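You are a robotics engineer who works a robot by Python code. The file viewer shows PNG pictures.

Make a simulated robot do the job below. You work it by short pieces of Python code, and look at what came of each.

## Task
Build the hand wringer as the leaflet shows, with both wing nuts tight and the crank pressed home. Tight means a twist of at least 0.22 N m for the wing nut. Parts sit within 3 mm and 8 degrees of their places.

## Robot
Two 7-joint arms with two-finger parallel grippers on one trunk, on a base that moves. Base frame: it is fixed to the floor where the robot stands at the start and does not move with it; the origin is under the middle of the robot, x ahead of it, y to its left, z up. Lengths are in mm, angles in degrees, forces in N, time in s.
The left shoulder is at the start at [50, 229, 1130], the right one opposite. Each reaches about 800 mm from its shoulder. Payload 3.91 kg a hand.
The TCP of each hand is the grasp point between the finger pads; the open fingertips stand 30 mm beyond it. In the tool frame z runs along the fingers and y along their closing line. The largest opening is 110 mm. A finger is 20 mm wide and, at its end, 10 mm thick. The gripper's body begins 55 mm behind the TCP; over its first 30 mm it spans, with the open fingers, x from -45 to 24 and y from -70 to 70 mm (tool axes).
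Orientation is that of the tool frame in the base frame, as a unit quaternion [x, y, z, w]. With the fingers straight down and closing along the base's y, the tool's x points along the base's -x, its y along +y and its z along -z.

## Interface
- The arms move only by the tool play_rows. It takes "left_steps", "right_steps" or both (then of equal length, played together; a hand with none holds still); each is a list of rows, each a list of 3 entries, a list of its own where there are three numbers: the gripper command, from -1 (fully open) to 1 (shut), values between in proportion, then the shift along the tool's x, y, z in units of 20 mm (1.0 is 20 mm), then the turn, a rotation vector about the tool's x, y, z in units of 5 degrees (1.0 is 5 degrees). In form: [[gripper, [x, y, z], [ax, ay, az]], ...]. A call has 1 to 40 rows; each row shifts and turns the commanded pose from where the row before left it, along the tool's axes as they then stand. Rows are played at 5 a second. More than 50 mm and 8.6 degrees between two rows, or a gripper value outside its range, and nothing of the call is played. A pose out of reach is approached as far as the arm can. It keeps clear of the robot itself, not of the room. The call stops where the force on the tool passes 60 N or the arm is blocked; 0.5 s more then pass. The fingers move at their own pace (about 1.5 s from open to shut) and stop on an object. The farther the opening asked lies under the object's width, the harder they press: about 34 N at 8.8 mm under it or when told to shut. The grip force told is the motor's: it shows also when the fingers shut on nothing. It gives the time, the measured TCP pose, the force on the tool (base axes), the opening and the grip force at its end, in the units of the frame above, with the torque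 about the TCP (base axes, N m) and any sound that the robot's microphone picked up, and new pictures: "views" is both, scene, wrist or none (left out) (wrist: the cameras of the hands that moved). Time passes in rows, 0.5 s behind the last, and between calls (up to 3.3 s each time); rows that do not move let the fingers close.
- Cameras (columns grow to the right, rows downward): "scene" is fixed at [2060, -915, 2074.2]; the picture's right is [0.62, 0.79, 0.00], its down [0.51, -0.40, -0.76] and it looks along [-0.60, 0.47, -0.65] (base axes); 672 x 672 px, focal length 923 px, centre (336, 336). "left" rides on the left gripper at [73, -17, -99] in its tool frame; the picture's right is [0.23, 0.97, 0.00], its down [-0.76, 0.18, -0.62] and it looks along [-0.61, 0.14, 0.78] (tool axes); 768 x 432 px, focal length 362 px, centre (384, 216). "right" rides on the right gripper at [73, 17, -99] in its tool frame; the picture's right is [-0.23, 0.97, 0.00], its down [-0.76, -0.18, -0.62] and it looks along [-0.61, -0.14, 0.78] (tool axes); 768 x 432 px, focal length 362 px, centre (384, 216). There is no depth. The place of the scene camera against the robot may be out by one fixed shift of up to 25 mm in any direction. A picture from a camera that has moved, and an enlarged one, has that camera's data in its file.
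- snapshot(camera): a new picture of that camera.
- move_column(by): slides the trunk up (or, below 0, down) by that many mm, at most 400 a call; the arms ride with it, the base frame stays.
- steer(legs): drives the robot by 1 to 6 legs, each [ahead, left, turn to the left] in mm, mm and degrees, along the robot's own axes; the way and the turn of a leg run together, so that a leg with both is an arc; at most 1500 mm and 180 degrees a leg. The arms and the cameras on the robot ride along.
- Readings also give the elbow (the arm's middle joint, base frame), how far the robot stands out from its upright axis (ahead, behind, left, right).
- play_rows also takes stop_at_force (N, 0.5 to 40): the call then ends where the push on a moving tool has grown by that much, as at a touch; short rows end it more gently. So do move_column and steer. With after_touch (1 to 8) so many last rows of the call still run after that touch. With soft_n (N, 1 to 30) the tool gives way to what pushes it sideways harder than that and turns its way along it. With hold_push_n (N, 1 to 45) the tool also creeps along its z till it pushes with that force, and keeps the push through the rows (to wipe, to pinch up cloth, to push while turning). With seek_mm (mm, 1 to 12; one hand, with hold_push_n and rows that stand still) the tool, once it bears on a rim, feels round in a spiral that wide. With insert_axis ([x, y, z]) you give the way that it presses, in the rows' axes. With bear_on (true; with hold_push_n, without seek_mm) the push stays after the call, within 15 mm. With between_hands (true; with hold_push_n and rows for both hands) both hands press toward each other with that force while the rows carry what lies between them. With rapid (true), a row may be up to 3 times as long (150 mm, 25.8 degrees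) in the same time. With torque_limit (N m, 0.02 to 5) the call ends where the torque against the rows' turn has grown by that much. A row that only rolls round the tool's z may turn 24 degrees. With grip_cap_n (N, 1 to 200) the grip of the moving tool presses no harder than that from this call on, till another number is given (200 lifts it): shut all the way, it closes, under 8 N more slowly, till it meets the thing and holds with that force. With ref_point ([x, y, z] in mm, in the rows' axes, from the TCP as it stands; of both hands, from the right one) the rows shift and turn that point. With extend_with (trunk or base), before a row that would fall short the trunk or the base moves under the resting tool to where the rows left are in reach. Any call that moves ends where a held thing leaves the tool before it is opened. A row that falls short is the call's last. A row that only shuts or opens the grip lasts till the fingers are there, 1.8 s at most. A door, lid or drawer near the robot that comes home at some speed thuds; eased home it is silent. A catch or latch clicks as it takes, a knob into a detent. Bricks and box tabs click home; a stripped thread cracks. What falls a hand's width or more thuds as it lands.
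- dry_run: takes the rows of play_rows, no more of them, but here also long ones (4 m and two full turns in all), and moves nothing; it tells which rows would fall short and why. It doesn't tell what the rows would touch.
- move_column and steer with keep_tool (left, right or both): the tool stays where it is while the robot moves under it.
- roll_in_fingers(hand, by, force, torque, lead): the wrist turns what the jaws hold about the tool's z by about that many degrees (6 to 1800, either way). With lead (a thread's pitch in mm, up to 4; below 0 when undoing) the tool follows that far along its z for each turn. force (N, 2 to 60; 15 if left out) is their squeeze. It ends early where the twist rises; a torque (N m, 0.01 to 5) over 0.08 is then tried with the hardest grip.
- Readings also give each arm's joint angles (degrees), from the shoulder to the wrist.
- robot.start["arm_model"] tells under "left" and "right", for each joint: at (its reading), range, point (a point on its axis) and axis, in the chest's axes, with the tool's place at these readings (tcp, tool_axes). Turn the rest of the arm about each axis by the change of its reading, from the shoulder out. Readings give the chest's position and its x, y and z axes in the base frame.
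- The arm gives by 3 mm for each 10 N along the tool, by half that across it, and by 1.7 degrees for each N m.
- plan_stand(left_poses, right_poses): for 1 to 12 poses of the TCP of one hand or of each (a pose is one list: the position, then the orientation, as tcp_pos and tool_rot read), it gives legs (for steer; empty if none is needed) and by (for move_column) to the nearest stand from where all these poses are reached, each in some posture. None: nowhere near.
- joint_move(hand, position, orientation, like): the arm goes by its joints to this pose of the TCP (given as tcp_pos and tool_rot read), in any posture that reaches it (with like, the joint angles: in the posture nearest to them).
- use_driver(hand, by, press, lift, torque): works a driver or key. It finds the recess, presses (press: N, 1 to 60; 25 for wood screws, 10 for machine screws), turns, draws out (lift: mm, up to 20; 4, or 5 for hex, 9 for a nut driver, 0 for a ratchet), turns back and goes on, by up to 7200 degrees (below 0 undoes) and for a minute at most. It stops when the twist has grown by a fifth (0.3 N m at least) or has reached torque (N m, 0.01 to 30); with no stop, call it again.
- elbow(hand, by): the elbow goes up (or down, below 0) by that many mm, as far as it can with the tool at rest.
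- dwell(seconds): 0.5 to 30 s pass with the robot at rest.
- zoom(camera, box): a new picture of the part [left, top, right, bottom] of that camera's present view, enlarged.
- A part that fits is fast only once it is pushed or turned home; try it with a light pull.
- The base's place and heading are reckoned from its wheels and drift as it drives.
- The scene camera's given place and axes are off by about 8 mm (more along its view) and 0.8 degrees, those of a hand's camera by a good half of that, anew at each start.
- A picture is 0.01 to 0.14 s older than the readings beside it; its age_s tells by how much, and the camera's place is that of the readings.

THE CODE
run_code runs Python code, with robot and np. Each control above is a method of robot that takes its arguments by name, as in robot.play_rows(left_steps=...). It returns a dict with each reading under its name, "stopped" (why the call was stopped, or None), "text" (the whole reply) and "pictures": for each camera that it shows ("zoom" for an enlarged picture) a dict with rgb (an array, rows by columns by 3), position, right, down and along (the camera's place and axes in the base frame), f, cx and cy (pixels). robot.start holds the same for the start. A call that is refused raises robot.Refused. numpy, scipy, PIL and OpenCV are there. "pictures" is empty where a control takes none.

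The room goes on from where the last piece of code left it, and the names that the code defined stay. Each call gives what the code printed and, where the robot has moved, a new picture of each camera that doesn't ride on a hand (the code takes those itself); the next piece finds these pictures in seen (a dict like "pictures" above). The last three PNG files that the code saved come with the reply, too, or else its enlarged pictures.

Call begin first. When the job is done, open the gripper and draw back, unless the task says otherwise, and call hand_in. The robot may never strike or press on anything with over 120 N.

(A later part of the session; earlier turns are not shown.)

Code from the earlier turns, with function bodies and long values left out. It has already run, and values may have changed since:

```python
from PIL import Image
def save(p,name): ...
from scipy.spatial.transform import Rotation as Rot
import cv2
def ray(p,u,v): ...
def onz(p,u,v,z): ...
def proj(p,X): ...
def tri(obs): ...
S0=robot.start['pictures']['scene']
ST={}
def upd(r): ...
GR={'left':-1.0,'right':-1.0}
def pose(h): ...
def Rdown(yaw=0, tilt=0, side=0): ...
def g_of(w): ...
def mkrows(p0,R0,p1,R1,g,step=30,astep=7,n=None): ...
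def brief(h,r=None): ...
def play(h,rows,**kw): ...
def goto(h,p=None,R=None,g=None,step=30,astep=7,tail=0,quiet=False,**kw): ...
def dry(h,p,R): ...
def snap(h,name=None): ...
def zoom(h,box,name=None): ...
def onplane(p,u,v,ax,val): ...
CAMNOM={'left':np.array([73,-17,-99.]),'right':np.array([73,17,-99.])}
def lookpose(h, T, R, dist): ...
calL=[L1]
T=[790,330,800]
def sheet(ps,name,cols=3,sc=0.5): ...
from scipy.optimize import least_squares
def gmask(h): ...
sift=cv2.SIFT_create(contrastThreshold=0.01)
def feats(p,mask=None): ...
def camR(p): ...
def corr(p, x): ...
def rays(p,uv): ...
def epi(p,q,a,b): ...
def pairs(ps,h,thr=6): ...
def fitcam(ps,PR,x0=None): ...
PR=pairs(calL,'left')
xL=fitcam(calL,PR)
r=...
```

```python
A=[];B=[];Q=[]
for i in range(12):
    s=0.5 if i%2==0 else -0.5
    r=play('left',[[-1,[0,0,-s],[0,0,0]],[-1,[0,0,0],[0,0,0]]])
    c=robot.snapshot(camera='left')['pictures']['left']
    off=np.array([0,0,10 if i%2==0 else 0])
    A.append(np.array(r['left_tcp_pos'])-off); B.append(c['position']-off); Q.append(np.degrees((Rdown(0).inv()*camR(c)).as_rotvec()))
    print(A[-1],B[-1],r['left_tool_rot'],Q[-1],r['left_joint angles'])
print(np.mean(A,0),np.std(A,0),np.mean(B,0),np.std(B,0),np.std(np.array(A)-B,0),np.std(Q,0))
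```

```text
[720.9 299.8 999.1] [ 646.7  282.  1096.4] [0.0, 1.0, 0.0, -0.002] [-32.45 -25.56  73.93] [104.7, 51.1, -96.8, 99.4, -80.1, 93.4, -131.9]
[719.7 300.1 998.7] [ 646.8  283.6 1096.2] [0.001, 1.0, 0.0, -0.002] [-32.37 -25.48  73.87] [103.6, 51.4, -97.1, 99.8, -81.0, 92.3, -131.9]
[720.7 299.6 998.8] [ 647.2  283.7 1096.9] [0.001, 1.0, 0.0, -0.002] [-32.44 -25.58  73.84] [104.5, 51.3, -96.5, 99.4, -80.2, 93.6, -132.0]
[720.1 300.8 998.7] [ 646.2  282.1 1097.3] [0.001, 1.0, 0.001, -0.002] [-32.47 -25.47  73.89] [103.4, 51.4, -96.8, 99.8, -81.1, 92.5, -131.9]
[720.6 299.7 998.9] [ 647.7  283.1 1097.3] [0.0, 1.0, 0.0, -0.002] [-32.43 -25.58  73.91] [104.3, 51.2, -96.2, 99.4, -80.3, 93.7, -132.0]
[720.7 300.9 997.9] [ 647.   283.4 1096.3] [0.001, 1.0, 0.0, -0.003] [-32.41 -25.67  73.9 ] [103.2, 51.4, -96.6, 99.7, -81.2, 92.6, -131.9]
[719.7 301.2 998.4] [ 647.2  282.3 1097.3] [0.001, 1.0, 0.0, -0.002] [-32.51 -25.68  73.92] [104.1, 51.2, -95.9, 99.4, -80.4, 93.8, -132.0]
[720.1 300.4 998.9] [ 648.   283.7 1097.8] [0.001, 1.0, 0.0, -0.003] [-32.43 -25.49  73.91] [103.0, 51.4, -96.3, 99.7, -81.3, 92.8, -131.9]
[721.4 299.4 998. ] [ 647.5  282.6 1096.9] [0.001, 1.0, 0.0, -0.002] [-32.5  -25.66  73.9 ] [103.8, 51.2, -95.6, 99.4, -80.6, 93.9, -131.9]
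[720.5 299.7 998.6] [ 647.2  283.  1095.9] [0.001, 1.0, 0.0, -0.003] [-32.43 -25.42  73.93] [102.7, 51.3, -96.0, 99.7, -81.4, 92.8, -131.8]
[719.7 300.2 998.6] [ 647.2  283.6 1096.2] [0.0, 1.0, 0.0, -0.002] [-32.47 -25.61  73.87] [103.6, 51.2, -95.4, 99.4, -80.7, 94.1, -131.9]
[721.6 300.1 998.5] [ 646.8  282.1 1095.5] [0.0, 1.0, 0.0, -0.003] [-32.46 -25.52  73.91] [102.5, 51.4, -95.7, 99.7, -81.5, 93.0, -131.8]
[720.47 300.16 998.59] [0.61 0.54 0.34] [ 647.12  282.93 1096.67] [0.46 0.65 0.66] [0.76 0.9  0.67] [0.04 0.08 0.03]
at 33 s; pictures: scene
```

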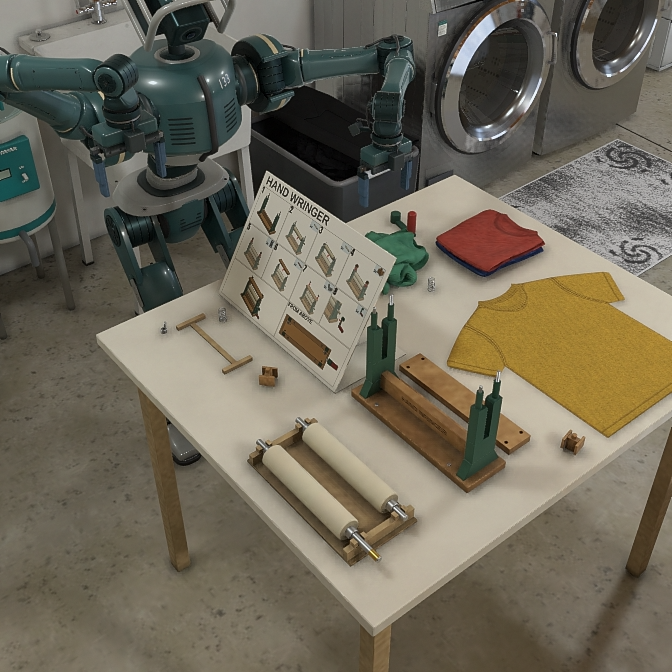

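```python
def grip(h,g,n=1,**kw):
    GR[h]=g
    r=play(h,[[g,[0,0,0],[0,0,0]]]*n,**kw); return r
FL={}
FL[110]=(zoom('left',[200,90,328,162]),zoom('left',[470,150,598,222]),ST['left_width'])
grip('left',g_of(20),3); print(ST['left_width'])
FL[20]=(zoom('left',[300,110,460,200]),ST['left_width'])
sheet([FL[110][0],FL[110][1]],'a.png',2,1); save(FL[20][0],'b.png'); snap('left','c.png')
print(FL[110][0]['rgb'].shape,FL[110][0]['f'],FL[110][0]['cx'],FL[110][0]['cy'])
```

```text
19.6
(432, 768, 3) 2173.9 1104.0 756.0
at 35 s; pictures: scene, a.png, b.png, c.png
```

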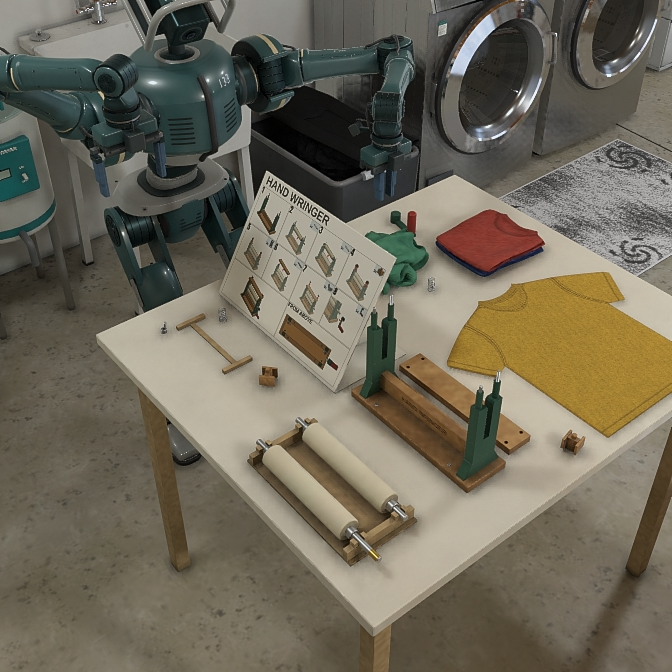

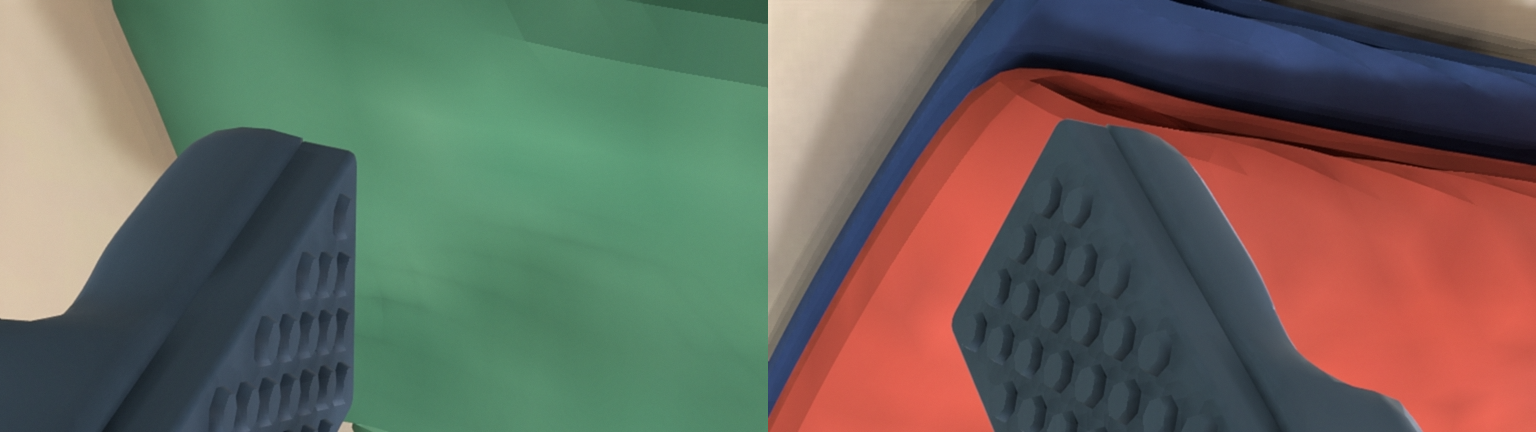

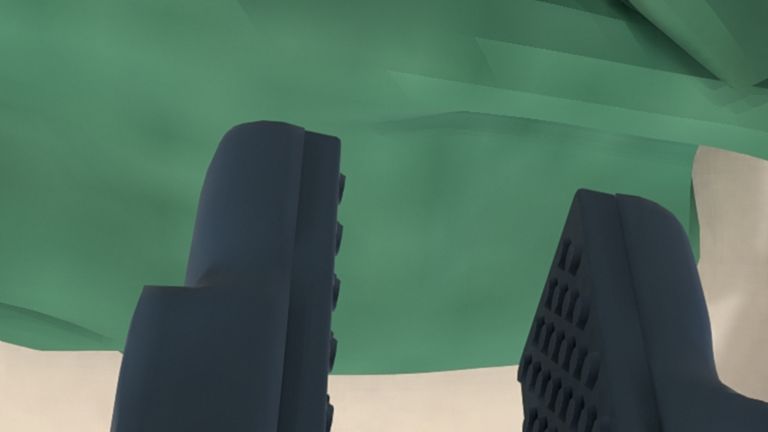

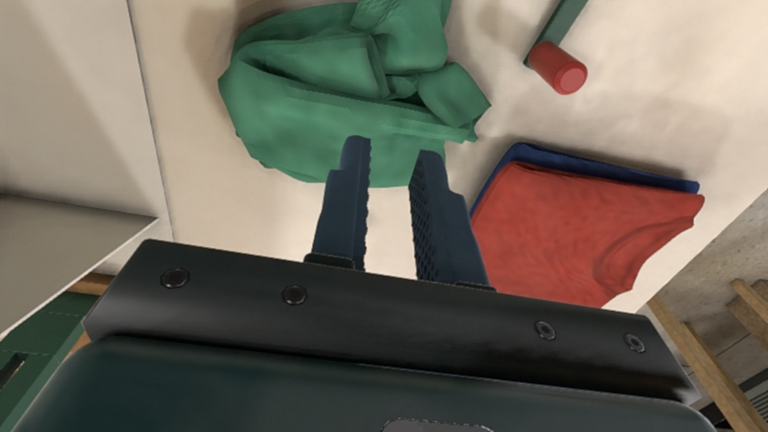

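```python
RN={}
RN['left']=Rot.from_rotvec(np.mean([(p['tR'].inv()*camR(p)).as_rotvec() for p in calL],0))
print(RN['left'].as_matrix().round(4))
def toolcam(h,p,x):
    q=dict(p); M=RN[h].as_matrix(); q['position']=CAMNOM[h]; q['right'],q['down'],q['along']=M[:,0],M[:,1],M[:,2]; return corr(q,x)
fobsL=[(FL[110][0],356.5,150,1,-1,110),(FL[110][0],353,423,-1,-1,110),(FL[110][1],294,118,1,1,110),(FL[110][1],183,325,-1,1,110),
      (FL[20][0],341.5,137,1,-1,19.6),(FL[20][0],579,187,1,1,19.6),(FL[20][0],517,377,-1,1,19.6)]
def fitall(h,ps,PR,fobs,ws=0.5):
    def res(x):
        c=[corr(p,x) for p in ps]
        e=[ws*epi(c[i],c[j],a,b) for i,j,a,b in PR]
        f=[(proj(toolcam(h,p,x),[sx*x[6],sy*(w/2+x[7]),30])-[u,v])/2 for p,u,v,sx,sy,w in fobs]
        return np.concatenate(e+[x[:3]/0.5*0.3,x[3:6]/4*0.3]+f)
    s=least_squares(res,np.r_[np.zeros(6),10,0.5],loss='soft_l1',f_scale=0.5)
    print('x',s.x,'finger res',s.fun[-2*len(fobs):]*2); return s.x[:6]
xL1=fitall('left',calL,[],fobsL)
xL2=fitall('left',calL,PR,fobsL)
for x in (xL,xL1,xL2): print(toolcam('left',calL[0],x)['position'])
```

```text
[[ 0.23 -0.76 -0.61]
 [ 0.97  0.18  0.14]
 [-0.   -0.62  0.78]]
x [  0.38   0.     0.34  -2.97   1.57 -10.    10.29   0.86] finger res [ 0.42  3.23 -0.65 -2.2   1.63 -2.12 -3.85 10.73  0.01  0.53 -0.21 -0.35  0.48 -0.37]
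x [-0.57  0.04  0.11 -3.08 -0.6  -9.98  9.85  0.8 ] finger res [  0.14   0.38  -0.53 -17.14   1.08  -0.88  -1.65   0.57   1.02  -0.06  -0.25  -0.53   1.89  -9.91]
[  73.46  -20.92 -105.39]
[  77.2   -21.03 -107.8 ]
[  78.81  -21.52 -106.43]
at 35 s; pictures: none, as the robot has not moved
```

```python
XC={'left':np.array([-0.3,0.08,0.1,-3.6,2.4,-6.5]),'right':np.zeros(6)}
RN['right']=None
def fix(p,h=None):
    # camera pose from the mean of the TCP reading and the picture's own reading, plus the mount correction
    h=h or p.get('hand'); q=dict(p)
    if 'raw' in p: q.update(p['raw'])
    else:
        if 'tp' in p: q['position']=(np.array(p['position'])+p['tp']+p['tR'].apply(CAMNOM[h]))/2
        q['raw']={k:q[k] for k in('position','right','down','along')}
    return corr(q,XC[h])
def rd(): return upd(robot.dwell(seconds=0.5))
def look(h,T,name=None,half=64):
    p=fix(snap(h)); u,v=proj(p,T); hw=half; hh=half*9/16
    u=np.clip(u,hw,768-hw); v=np.clip(v,hh,432-hh)
    z=fix(zoom(h,[round(u-hw),round(v-hh),round(u+hw),round(v+hh)],name)); z['full']=p; return z
def check(h,p,R,via=None):
    p0,R0=pose(h); rows=[]
    for pp,RR in (via or [])+[(p,R)]:
        rows+=mkrows(p0,R0,pp,RR,GR[h],45,8); p0,R0=np.array(pp,float),RR
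    return robot.dry_run(**{h+'_steps':rows[:40]})
grip('left',g_of(60))
r=check('left',[880,300,830],Rdown(0,0),via=[([880,300,950],Rdown(0))]); print({k:v for k,v in r.items() if k!='pictures'})
r=check('left',[880,300,830],Rdown(0,10),via=[([880,300,950],Rdown(0,10))]); print(r['text'])
sp=[875,298,808]
goto('left',[810,298,940],Rdown(0),tail=2); rd(); V1=look('left',sp,'a.png')
goto('left',[840,260,930],Rdown(35),tail=2); rd(); V2=look('left',sp,'b.png')
```

```text
{'stopped': None, 'text': 'every row is in reach', 'every row is in reach': ''}
every row is in reach
left p [807.8 299.2 940.1] z [0.004, -0.002, -1.0] y [-0.008, 1.0, -0.002] F [0.2, -0.5, -0.4] T [0.03, 0.01, 0.01] w 59.7 gf 0.1 | stop: None
   err [-2.2  1.2  0.1] 0.53
left p [842.1 260.5 931.5] z [-0.004, -0.001, -1.0] y [-0.576, 0.817, 0.001] F [-0.2, -0.3, -0.7] T [0.01, -0.01, 0.03] w 59.7 gf 0.0 | stop: None
   err [2.1 0.5 1.5] 0.28
at 40 s; pictures: scene, a.png, b.png
```

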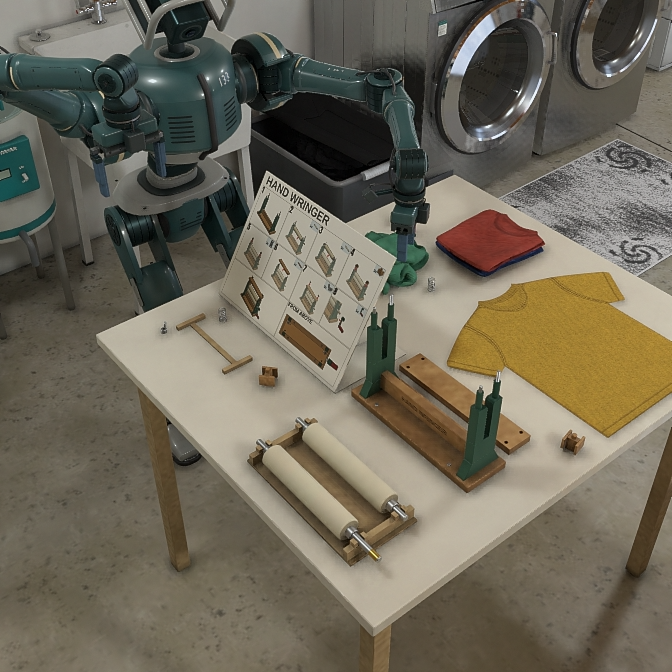

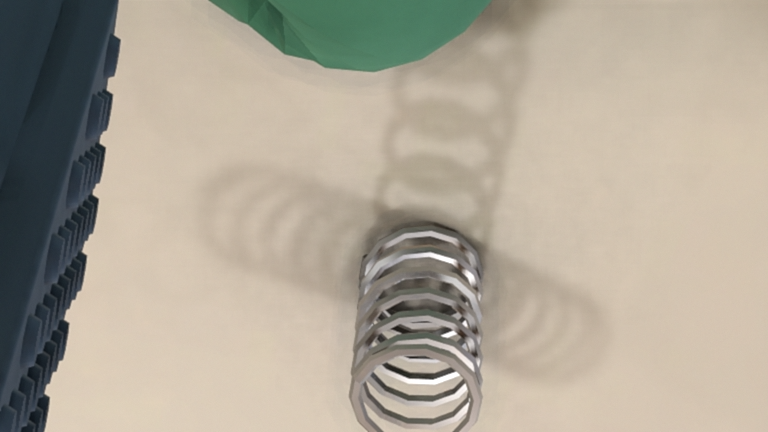

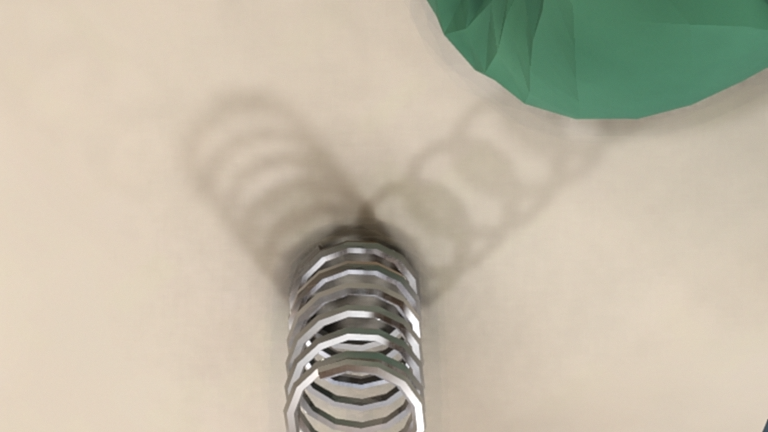

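```python
t,e=tri([(V1,416,397),(V2,355,415)]); print(t,e)
b,e=tri([(V1,422,272),(V2,354,290)]); print(b,e)
print('dia',132/V1['f']*((t-V1['position'])@V1['along']))
print([onz(V,u,v,t[2]) for V,u,v in [(V1,416,397),(V2,355,415)]])
goto('left',[870,220,880],Rdown(0),g=g_of(20))
goto('left',[870,220,840],Rdown(0))
r=goto('left',[870,220,810],Rdown(0),step=2,stop_at_force=3); print(r['text'])
```

```text
[886.44 305.13 829.98] [[0.7, 2.3], [0.5, -2.6]]
[886.67 305.3  801.68] [[1.1, 3.5], [0.8, -3.8]]
dia 16.112519034201842
[array([886.11, 304.97, 829.98]), array([886.72, 305.35, 829.98])]
left p [869.  219.1 877.1] z [0.002, -0.006, -1.0] y [0.004, 1.0, -0.006] F [-0.1, -0.5, -0.1] T [-0.02, 0.0, 0.01] w 19.9 gf 0.1 | stop: None
   err [-1.  -0.9 -2.9] 0.43
left p [871.1 221.2 840.4] z [0.002, 0.008, -1.0] y [0.004, 1.0, 0.008] F [-0.5, -0.5, 0.0] T [0.03, 0.01, 0.01] w 19.9 gf 0.1 | stop: None
   err [1.1 1.2 0.4] 0.53
left p [868.8 218.5 830.6] z [0.002, 0.008, -1.0] y [-0.004, 1.0, 0.008] F [-0.4, 0.0, -0.1] T [-0.01, -0.01, -0.03] w 19.9 gf 0.0 | stop: stopped in row 9 (left hand): the force on the tool changed by as much as was asked; the commanded pose now lies on the row's line, as far along as the tool got
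   err [-1.2 -1.5 20.6] 0.53
clock: 44.9
left_tcp_pos: [868.8, 218.5, 830.6]
left_tool_rot: [-0.002, 1.0, 0.004, 0.001]
left_force: [-0.4, 0.0, -0.1]
left_ft_torque: [-0.01, -0.01, -0.03]
left_width: 19.9
left_finger_force: 0.0
left_joint angles: [81.8, 15.2, -98.2, 43.8, -88.5, 77.4, -150.6]
left_elbow: [605.6, 340.7, 1086.5]
right_tcp_pos: [627.1, -256.1, 1188.7]
right_tool_rot: [0.001, 1.0, 0.0, 0.0]
right_force: [0.0, 0.4, 0.2]
right_ft_torque: [-0.01, 0.0, -0.02]
right_width: 110.0
right_finger_force: 0.0
right_joint angles: [-14.1, 130.8, 36.9, 101.8, -47.5, 96.3, -147.1]
right_elbow: [366.7, -406.8, 1334.7]
left joints allow a turn about the tool's z of: [20.0, -320.0]
trunk travel left (down, up): [-352.0, 151.0]
robot x, y, heading: [246.0, 55.8, 0.2]
stands out: [663.0, 295.0, 356.0, 530.0]
chest position: [252.3, 51.5, 1132.3]
chest axes: [[1.0, -0.0015, 0.0001], [0.0015, 1.0, 0.0], [-0.0001, 0.0, 1.0]]
stopped in row 9 (left hand): the force on the tool changed by as much as was asked; the commanded pose now lies on the row's line, as far along as the tool got
at 45 s; pictures: scene
```

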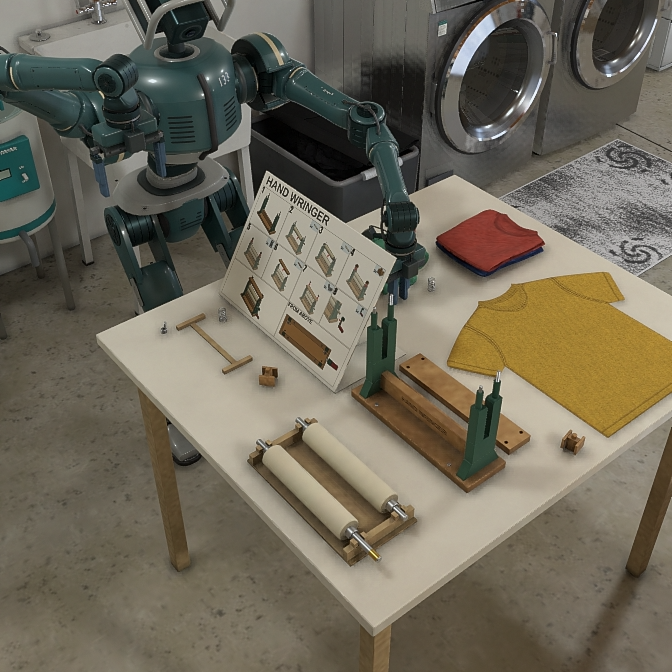

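```python
TZ=800.
CMD={}
def sync(h,k=0.3):
    p,R=pose(h)
    if h not in CMD or np.linalg.norm(CMD[h][0]-p)>5 or np.degrees((CMD[h][1].inv()*R).magnitude())>2 or k>=1: CMD[h]=(p,R)
    else:
        c,C=CMD[h]; CMD[h]=(c+k*(p-c),C*Rot.from_rotvec(k*(C.inv()*R).as_rotvec()))
def play(h,rows,k=0.25,**kw):
    r=None
    if h not in CMD: sync(h,1)
    for i in range(0,len(rows),40):
        r=upd(robot.play_rows(**{h+'_steps':rows[i:i+40]},**kw))
        c,C=CMD[h]
        for g,s,a in rows[i:i+40]:
            c=c+C.apply(np.array(s)*20.); C=C*Rot.from_rotvec(np.radians(np.array(a)*5.))
        CMD[h]=(c,C)
        sync(h,1 if (r['stopped'] or any(x in kw for x in('hold_push_n','soft_n','ref_point'))) else k)
        if r['stopped']: break
    return r
def goto(h,p=None,R=None,g=None,step=30,astep=7,tail=1,quiet=False,safe=True,**kw):
    if h not in CMD: sync(h,1)
    sync(h,0)
    p0,R0=CMD[h]
    if p is None:p=p0
    if R is None:R=R0
    if g is not None: GR[h]=g
    if safe:
        rr=mkrows(p0,R0,p,R,GR[h],45,8)
        t=robot.dry_run(**{h+'_steps':rr[:40]})['text']
        if 'every row is in reach' not in t: raise RuntimeError('DRY: '+t)
    rows=mkrows(p0,R0,p,R,GR[h],step,astep)+[[GR[h],[0,0,0],[0,0,0]]]*tail
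    r=play(h,rows,**kw)
    if not quiet:
        p1,R1=pose(h); print(h[0].upper(),'p',p1,'err',(p1-np.array(p)).round(1),np.degrees((R1*R.inv()).as_rotvec()).round(1),'F',ST[h+'_force'],'T',ST[h+'_ft_torque'],'w',ST[h+'_width'],'gf',ST[h+'_finger_force'],('STOP: '+r['stopped'][:90]) if r['stopped'] else '')
    return r
def rel(h,d,**kw):
    sync(h,0); return goto(h,CMD[h][0]+np.array(d,float),None,**kw)
def drive(legs,**kw):
    r=upd(robot.steer(legs=legs,**kw)); CMD.clear(); print('drive',r['stopped'],r['robot x, y, heading'],r['chest position'],r['stands out']); return r
def column(by,**kw):
    r=upd(robot.move_column(by=by,**kw)); CMD.clear(); print('column',r['stopped'],r['chest position'],r['trunk travel left (down, up)']); return r
goto('left',[870,220,890],Rdown(0),g=g_of(45))
goto('left',[886.5,305.2,890],Rdown(0))
goto('left',[886.5,305.2,868],Rdown(0),step=10); rd()
V=look('left',[886.5,305.2,825],'a.png',half=96)
print(proj(V,[886.5,305.2,830]))
```

```text
L p [870.3 222.4 888.9] err [ 0.3  2.4 -1.1] [ 0.   0.2 -0.2] F [-0.1, -0.8, -1.2] T [-0.03, 0.0, 0.03] w 44.7 gf 0.0 
L p [886.7 308.2 890.3] err [0.2 3.  0.3] [-0.1  0.2 -0.2] F [-0.2, 0.0, 0.2] T [-0.02, 0.01, 0.02] w 44.7 gf 0.1 
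L p [886.9 305.2 865.9] err [ 0.4  0.  -2.1] [ 0.   0.2 -0.2] F [-0.5, 0.7, 0.2] T [-0.01, 0.04, -0.01] w 44.7 gf 0.1 
[383.57 235.87]
at 49 s; pictures: scene, a.png
```

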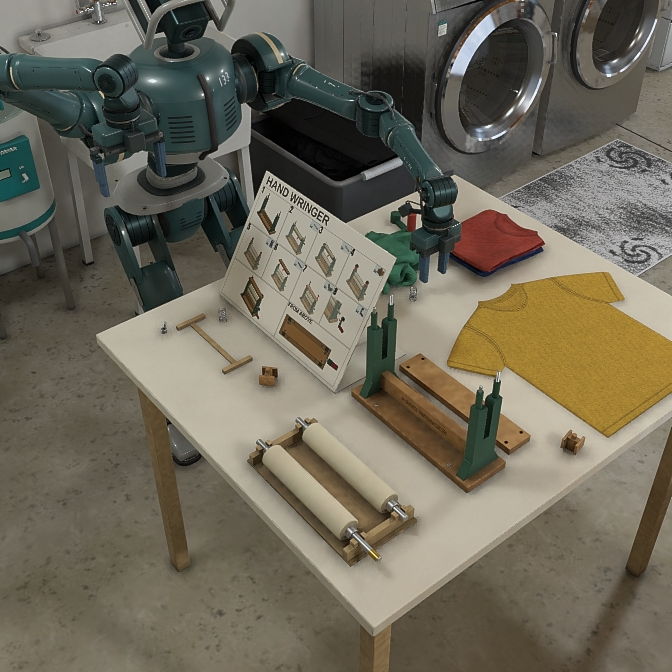

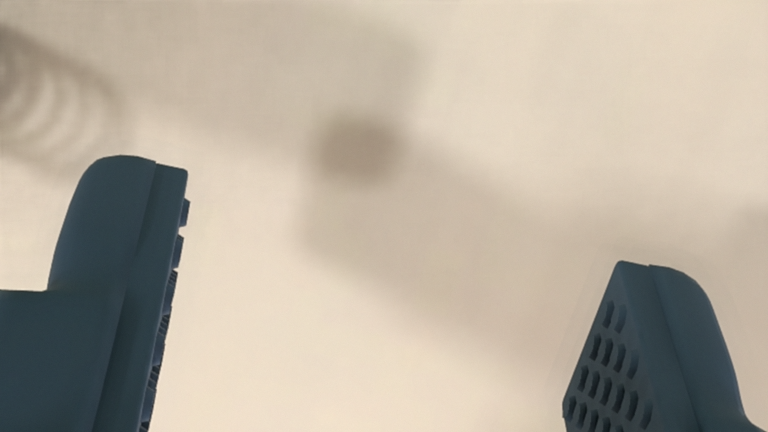

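```python
goto('left',[830,270,930],Rdown(0),g=g_of(70)); rd()
P=fix(snap('left','a.png'))
z=zoom('scene',[380,255,460,335],'b.png')
print(onz(S0,413,299,TZ),onz(S0,431.5,290,TZ))
```

```text
L p [829.5 270.9 931. ] err [-0.5  0.9  1. ] [-0.1 -0.1  0.2] F [-0.3, -0.1, 0.0] T [-0.03, -0.03, 0.0] w 69.7 gf 0.0 
[881.47 235.04 800.  ] [882.7  290.35 800.  ]
at 50 s; pictures: scene, a.png, b.png
```

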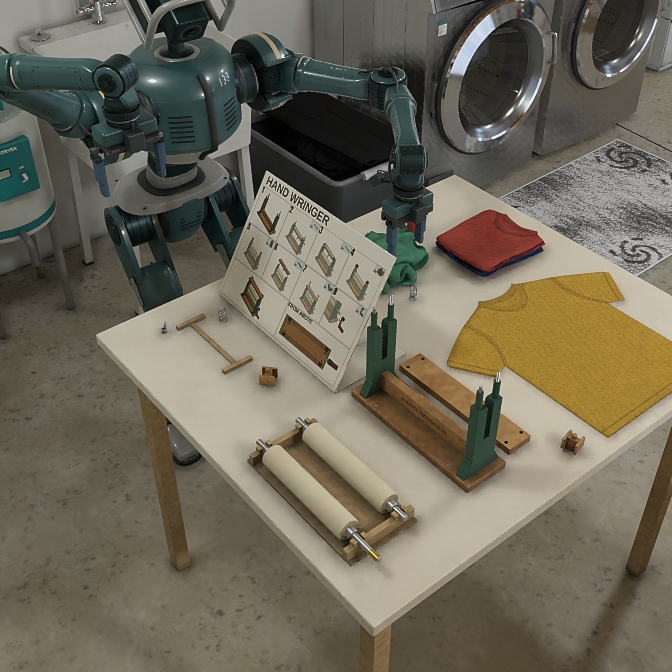

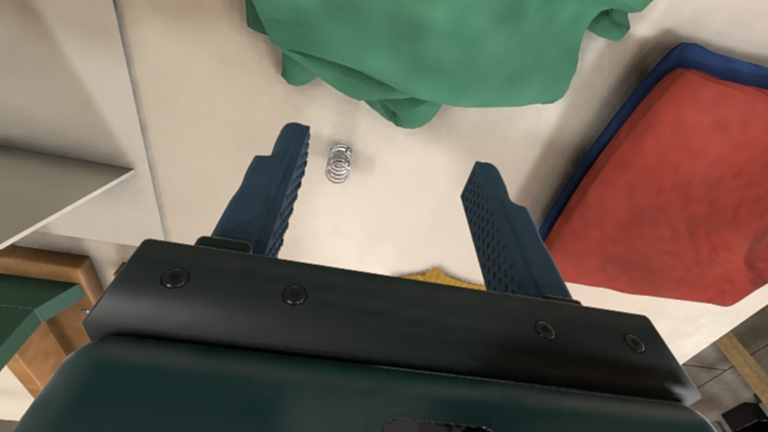

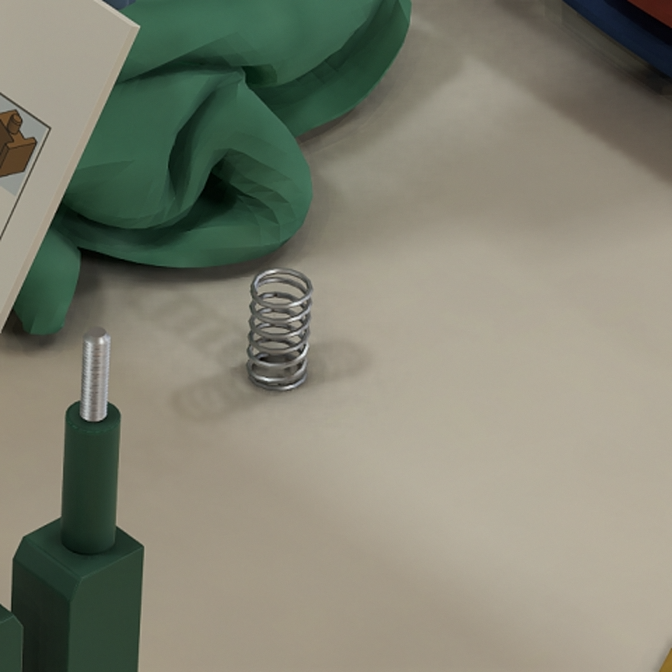

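```python
V=look('left',[885,250,815],'a.png')
print(onz(P,337,171,830),onz(P,341,155,801))
c=onz(P,337,171,830)
goto('left',[c[0],c[1],890],Rdown(0),g=g_of(45))
goto('left',[c[0],c[1],868],Rdown(0),step=10); rd()
V=look('left',[c[0],c[1],825],'b.png',half=96)
```

```text
[885.8  248.24 830.  ] [890.04 248.9  801.  ]
L p [885.5 246.8 888.8] err [-0.3 -1.4 -1.2] [-0.1  0.   0.1] F [0.5, 0.5, 0.7] T [-0.01, -0.01, -0.03] w 45.0 gf 0.0 
L p [886.3 249.4 867.8] err [ 0.5  1.2 -0.2] [-0.1  0.   0.1] F [-0.1, -0.4, -0.3] T [0.01, 0.02, -0.02] w 45.0 gf 0.1
at 53 s; pictures: scene, a.png, b.png
```

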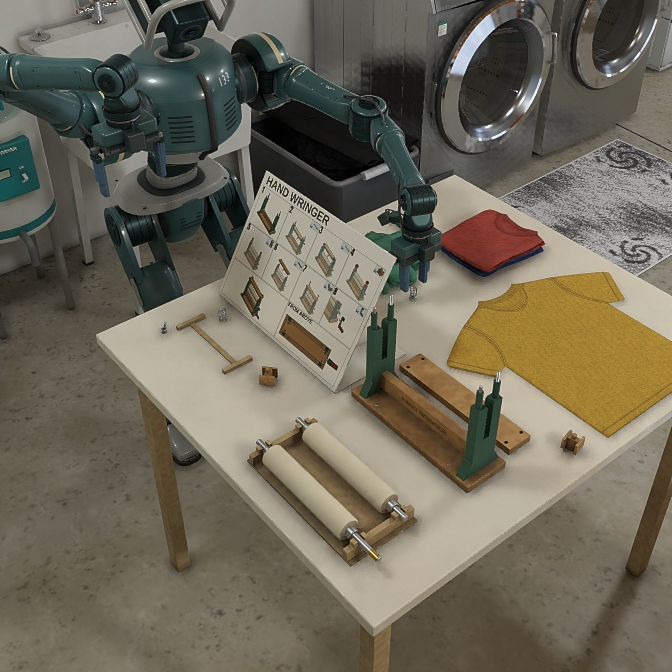

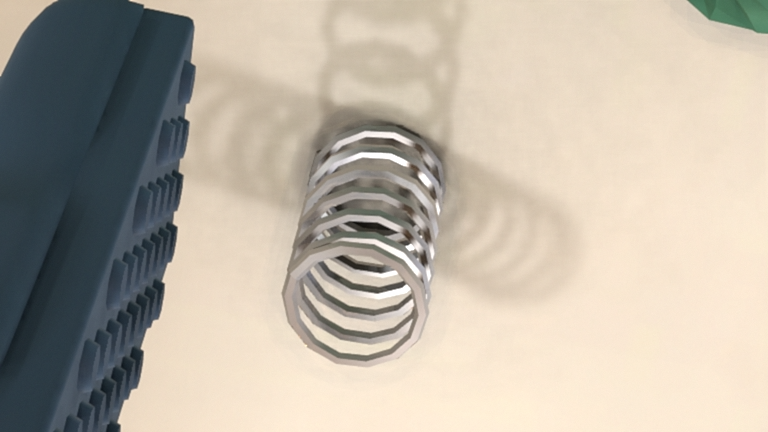

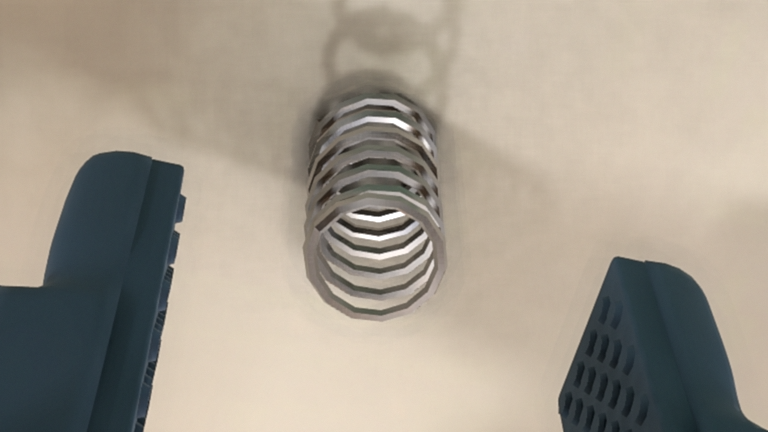

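```python
c=onz(V,375,255,830); print(c)
goto('left',[c[0],c[1],840],Rdown(0),step=6,stop_at_force=5)
r=grip('left',1,6,grip_cap_n=10); brief('left')
V=look('left',[c[0],c[1],825],'a.png',half=96)
rel('left',[0,0,60],step=10)
V=look('left',CMD['left'][0]-[0,0,15],'b.png',half=96)
```

```text
[888.16 247.9  830.  ]
L p [887.9 248.1 840.4] err [-0.3  0.2  0.4] [-0.1  0.   0.1] F [-0.8, 0.4, -0.5] T [0.02, 0.04, 0.0] w 45.0 gf 0.1 
left p [887.9 247.9 840.4] z [0.002, -0.002, -1.0] y [-0.002, 1.0, -0.002] F [-0.1, -0.4, 0.3] T [0.0, 0.03, -0.05] w 17.3 gf 8.9 | stop: None
L p [886.8 249.5 899.1] err [-1.2  1.6 -1.1] [-0.1 -0.1  0.1] F [0.2, 0.3, -0.2] T [0.01, -0.01, 0.0] w 17.3 gf 8.8
at 59 s; pictures: scene, a.png, b.png
```

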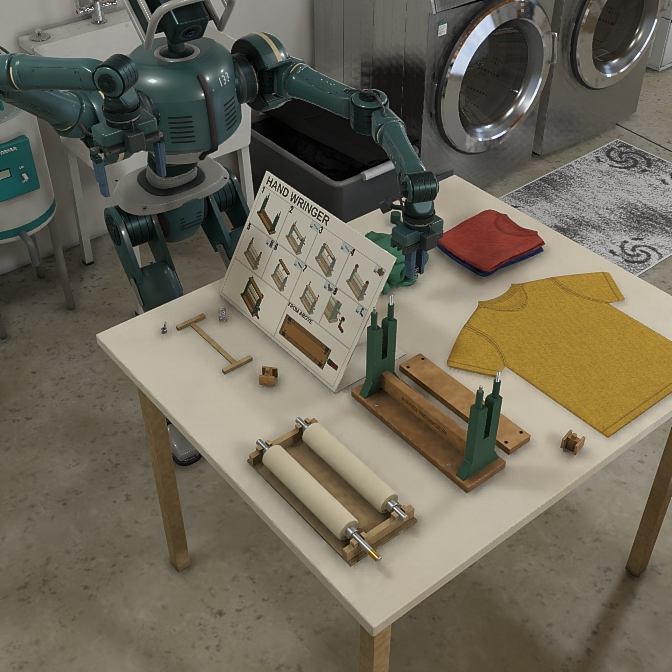

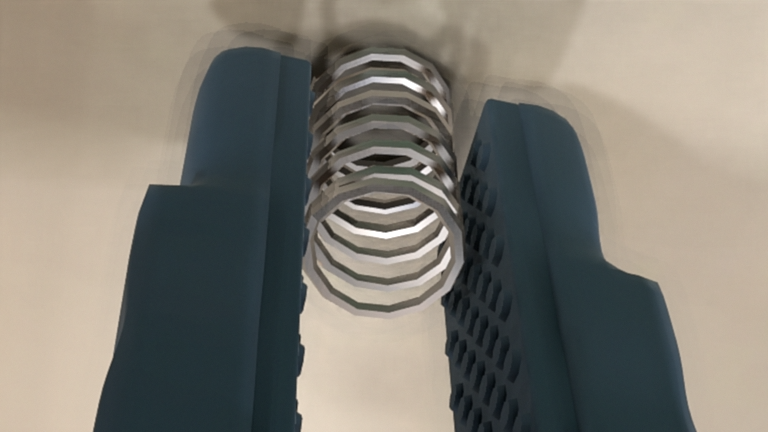

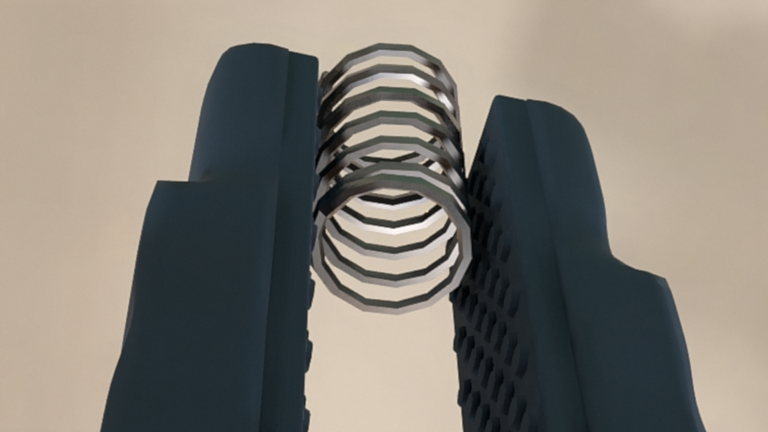

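```python
goto('left',[800,280,1000],Rdown(0))
goto('left',[690,290,1170],Rdown(0))
drive([[0,-540,0]])
goto('left',[770,-305,1000],Rdown(0)); rd()
P=fix(snap('left','a.png'))
```

```text
L p [799.1 280.  999.8] err [-0.9  0.  -0.2] [-0.1 -0.1  0.1] F [-0.1, -0.2, 0.6] T [0.02, 0.0, 0.01] w 17.3 gf 8.3 
L p [ 690.5  291.  1170.5] err [0.5 1.  0.5] [-0.1  0.   0.1] F [0.5, -0.1, -0.6] T [-0.01, 0.0, -0.01] w 17.3 gf 9.3 
drive None [247.5, -491.6, -0.5] [245.9, -489.0, 1131.9] [486.0, 295.0, 506.0, 530.0]
L p [ 770.2 -304.6  998.2] err [ 0.2  0.4 -1.8] [ 0.   0.1 -0.1] F [-0.7, -0.9, 0.6] T [0.0, 0.01, -0.01] w 17.3 gf 9.0
at 71 s; pictures: scene, a.png
```

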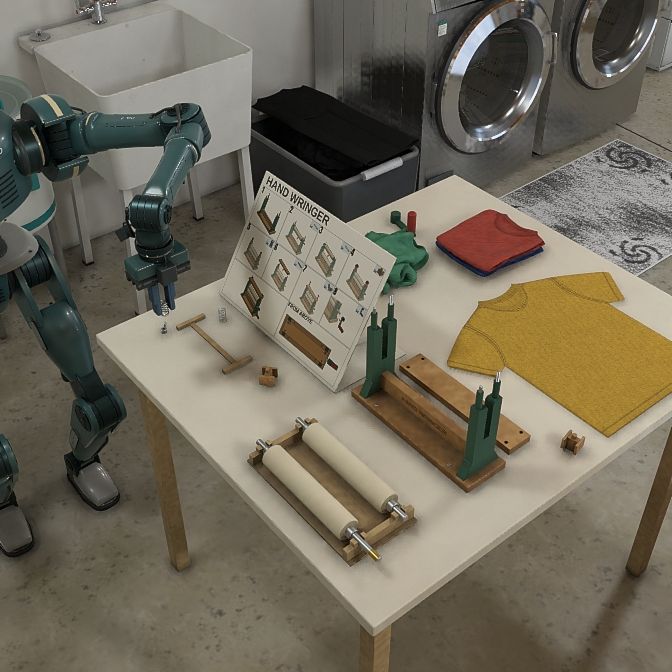

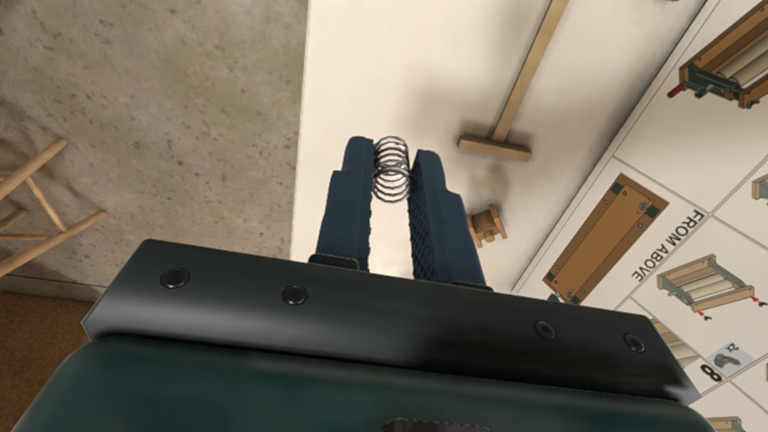

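```python
print('stool',onz(P,65,143,0),onz(P,105,213,0),'edge',onz(P,308,0,TZ),onz(P,291,255,TZ),'jig',onz(P,458,143,810),onz(P,530,160,810),'blk',onz(P,487,222,820))
goto('left',[865,-295,880],Rdown(0))
goto('left',[865,-295,846],Rdown(0),step=10)
goto('left',[865,-295,836],Rdown(0),step=1,stop_at_force=2)
```

```text
stool [ 1491.16 -1237.71     0.  ] [ 1785.18 -1180.42     0.  ] edge [ 749.16 -368.4   800.  ] [1014.96 -362.82  800.  ] jig [ 828.87 -225.32  810.  ] [ 830.43 -154.17  810.  ] blk [ 901.85 -168.81  820.  ]
L p [ 864.9 -294.2  879.3] err [-0.1  0.8 -0.7] [ 0.   0.1 -0.1] F [0.3, 0.2, -0.2] T [0.04, -0.02, 0.02] w 17.3 gf 8.6 
L p [ 865.5 -294.2  846.9] err [0.5 0.8 0.9] [ 0.   0.  -0.1] F [0.1, -0.6, -0.6] T [-0.03, 0.0, -0.04] w 17.3 gf 9.1 
L p [ 864.1 -293.6  839.9] err [-0.9  1.4  3.9] [ 0.   0.1 -0.1] F [-0.5, -0.6, 1.4] T [0.0, -0.06, 0.0] w 17.3 gf 8.8 STOP: stopped in row 10 (left hand): the force on the tool changed by as much as was asked; the
at 76 s; pictures: scene
```

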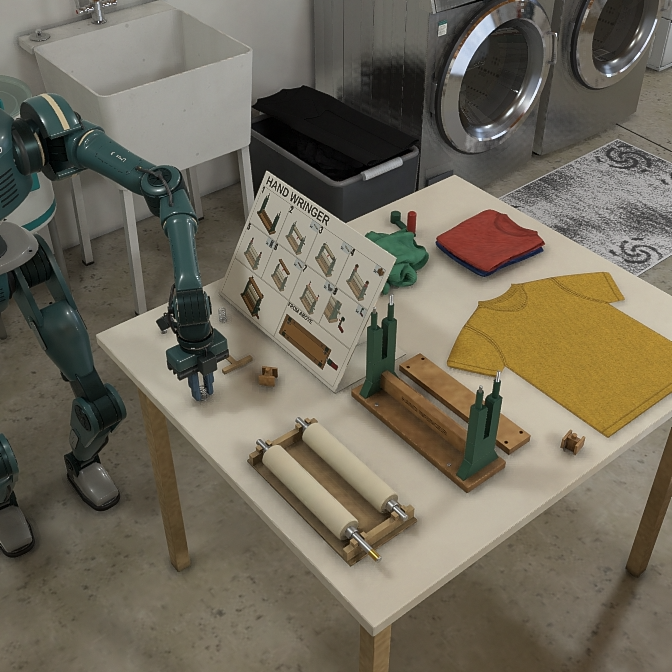

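```python
grip('left',g_of(24),3); grip('left',g_of(45),3)
rel('left',[0,0,60],step=10)
V=look('left',[865,-295,815],'a.png',half=96)
goto('left',[780,-280,1000],Rdown(0))
goto('left',[680,-250,1170],Rdown(0))
drive([[-60,500,0]])
goto('left',[560,200,1170],Rdown(0))
goto('left',[550,200,930],Rdown(0)); rd()
V1=look('left',[615,185,805],'b.png'); save(V1['full'],'c.png')
```

```text
L p [ 863.6 -294.   900.9] err [-0.5 -0.4  1. ] [-0.  -0.1  0. ] F [0.4, 0.1, 0.4] T [-0.01, -0.02, -0.03] w 45.5 gf 0.0 
L p [ 780.4 -280.  1000.5] err [0.4 0.  0.5] [ 0.   0.  -0.1] F [-1.0, 0.0, 0.7] T [0.02, 0.0, -0.02] w 45.5 gf 0.2 
L p [ 680.5 -250.3 1169.5] err [ 0.5 -0.3 -0.5] [ 0.   0.  -0.1] F [-0.7, -0.4, 0.0] T [-0.03, 0.0, 0.0] w 45.5 gf 0.1 
drive None [186.5, 8.6, -0.2] [190.0, 10.4, 1132.4] [482.0, 295.0, 509.0, 530.0]
L p [ 558.8  199.5 1169.8] err [-1.2 -0.5 -0.2] [ 0.   0.  -0.1] F [0.0, 0.5, 0.1] T [0.03, 0.01, -0.02] w 45.5 gf 0.0 
L p [550.2 198.7 929.4] err [ 0.2 -1.3 -0.6] [ 0.   0.1 -0.1] F [0.4, -0.3, -0.2] T [0.04, 0.0, -0.02] w 45.5 gf 0.0
at 93 s; pictures: scene, a.png, b.png, c.png
```

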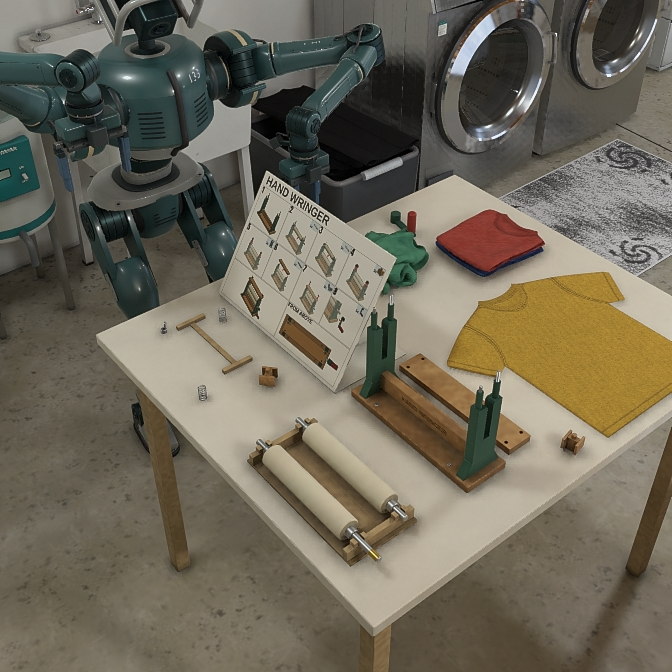

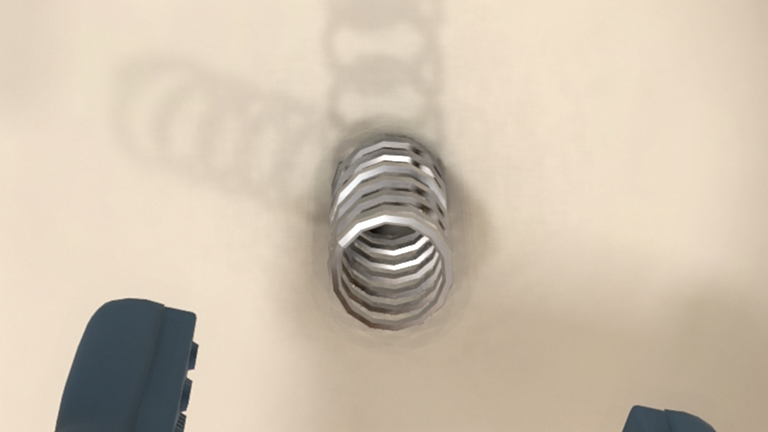

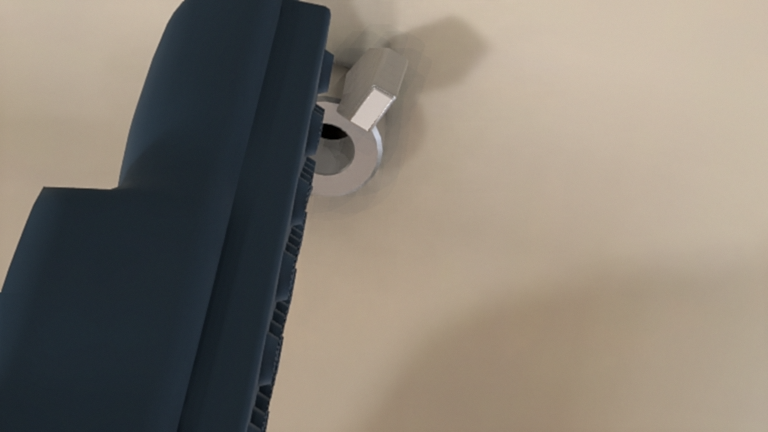

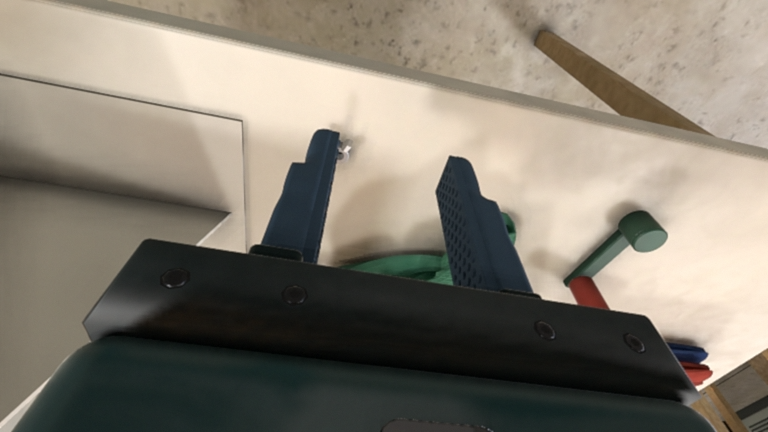

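```python
c=onz(V1,328,147,808); print(c)
goto('left',[c[0]-25,c[1],890],Rdown(0),g=g_of(60)); rd()
V1=look('left',c,'a.png',half=48)
goto('left',[c[0]-25,c[1]+20,890],Rdown(-30)); rd()
V2=look('left',c,'b.png',half=48)
```

```text
[605.4  176.88 808.  ]
L p [577.5 176.6 889.5] err [-2.9 -0.3 -0.5] [ 0.   0.1 -0.1] F [0.0, 0.2, 0.0] T [0.02, -0.02, -0.03] w 60.7 gf 0.1 
L p [580.  196.9 888.3] err [-0.4  0.  -1.7] [-0.2  0.2 -0.1] F [-0.2, 0.0, -0.5] T [0.01, -0.02, 0.02] w 60.7 gf 0.1
at 96 s; pictures: scene, a.png, b.png
```

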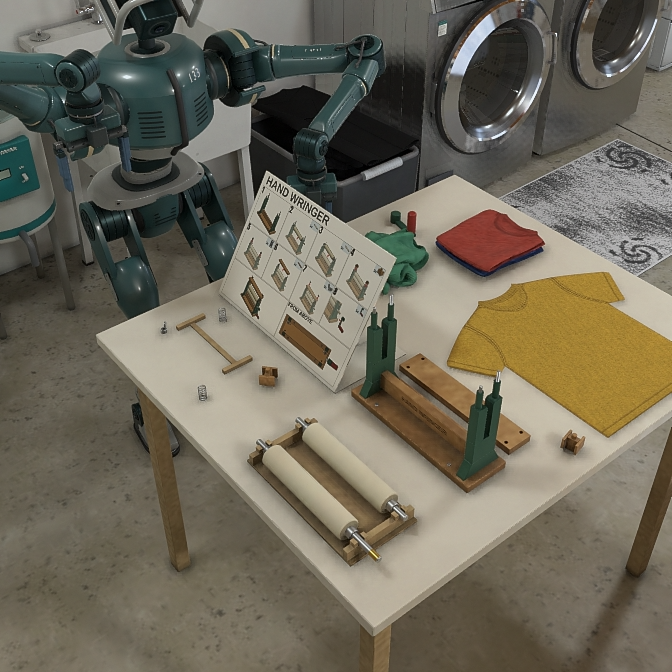

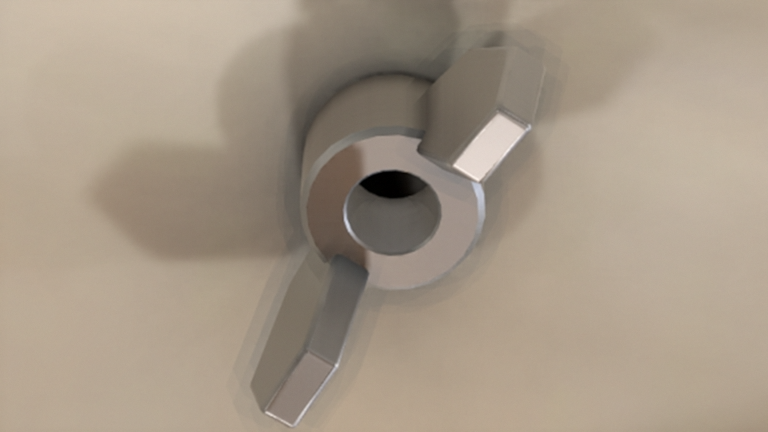

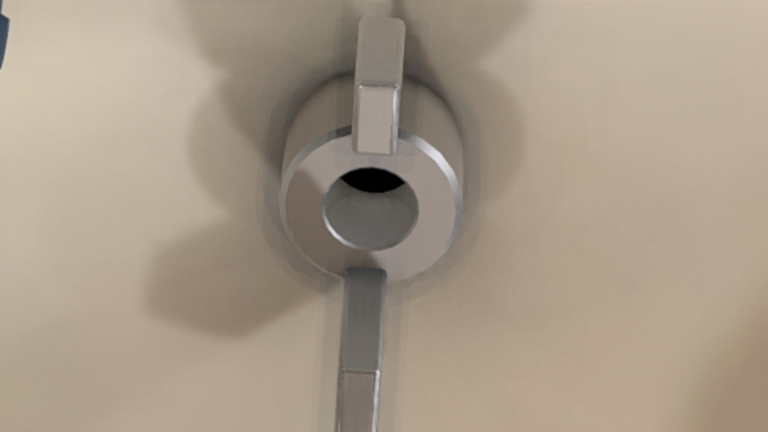

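```python
c,e=tri([(V1,392.5,212),(V2,371.5,208)]); print('hub top',c,e)
print('hub dia',184/V1['f']*((c-V1['position'])@V1['along']),'hole',95/V1['f']*((c-V1['position'])@V1['along']))
w1,e=tri([(V1,514,118),(V2,381,87)]); print('wing near outer top',w1,e)
w2,e=tri([(V1,468,172),(V2,374.5,153)]); print('wing near inner top',w2,e)
w3,e=tri([(V1,323,357),(V2,360,372)]); print('wing far inner top',w3,e)
w4=onz(V1,280,420,w1[2]); print(w4)
a=onz(V1,514,118,818); b=onz(V1,280,420,818); print('yaw',np.degrees(np.arctan2(*(b-a)[[1,0]])),np.linalg.norm(b-a))
print('wing thick',41/V2['f']*((w1-V2['position'])@V2['along']))
```

```text
hub top [602.41 176.88 812.18] [[-0.1, 0.5], [-0.1, -0.5]]
hub dia 13.000107484765548 hole 6.712012016590909
wing near outer top [589.36 182.21 820.55] [[-0.4, 1.7], [-0.4, -1.7]]
wing near inner top [593.98 180.21 820.39] [[-0.3, 1.6], [-0.4, -1.6]]
wing far inner top [610.21 173.69 820.51] [[-0.3, 1.5], [-0.4, -1.4]]
[615.86 171.77 820.55]
yaw -21.40160647590197 29.016020819211395
wing thick 2.708899995080246
at 96 s; pictures: none, as the robot has not moved
```

```python
goto('left',[c[0],c[1],865],Rdown(-22),g=g_of(35),step=15); rd()
V=look('left',c,'a.png',half=80)
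print(proj(V,c))
```

```text
L p [602.1 176.5 863.3] err [-0.3 -0.4 -1.7] [0.1 0.1 0.1] F [-0.3, -0.2, -0.6] T [0.04, -0.04, -0.01] w 43.0 gf 0.1 
[385.57 215.53]
at 98 s; pictures: scene, a.png
```

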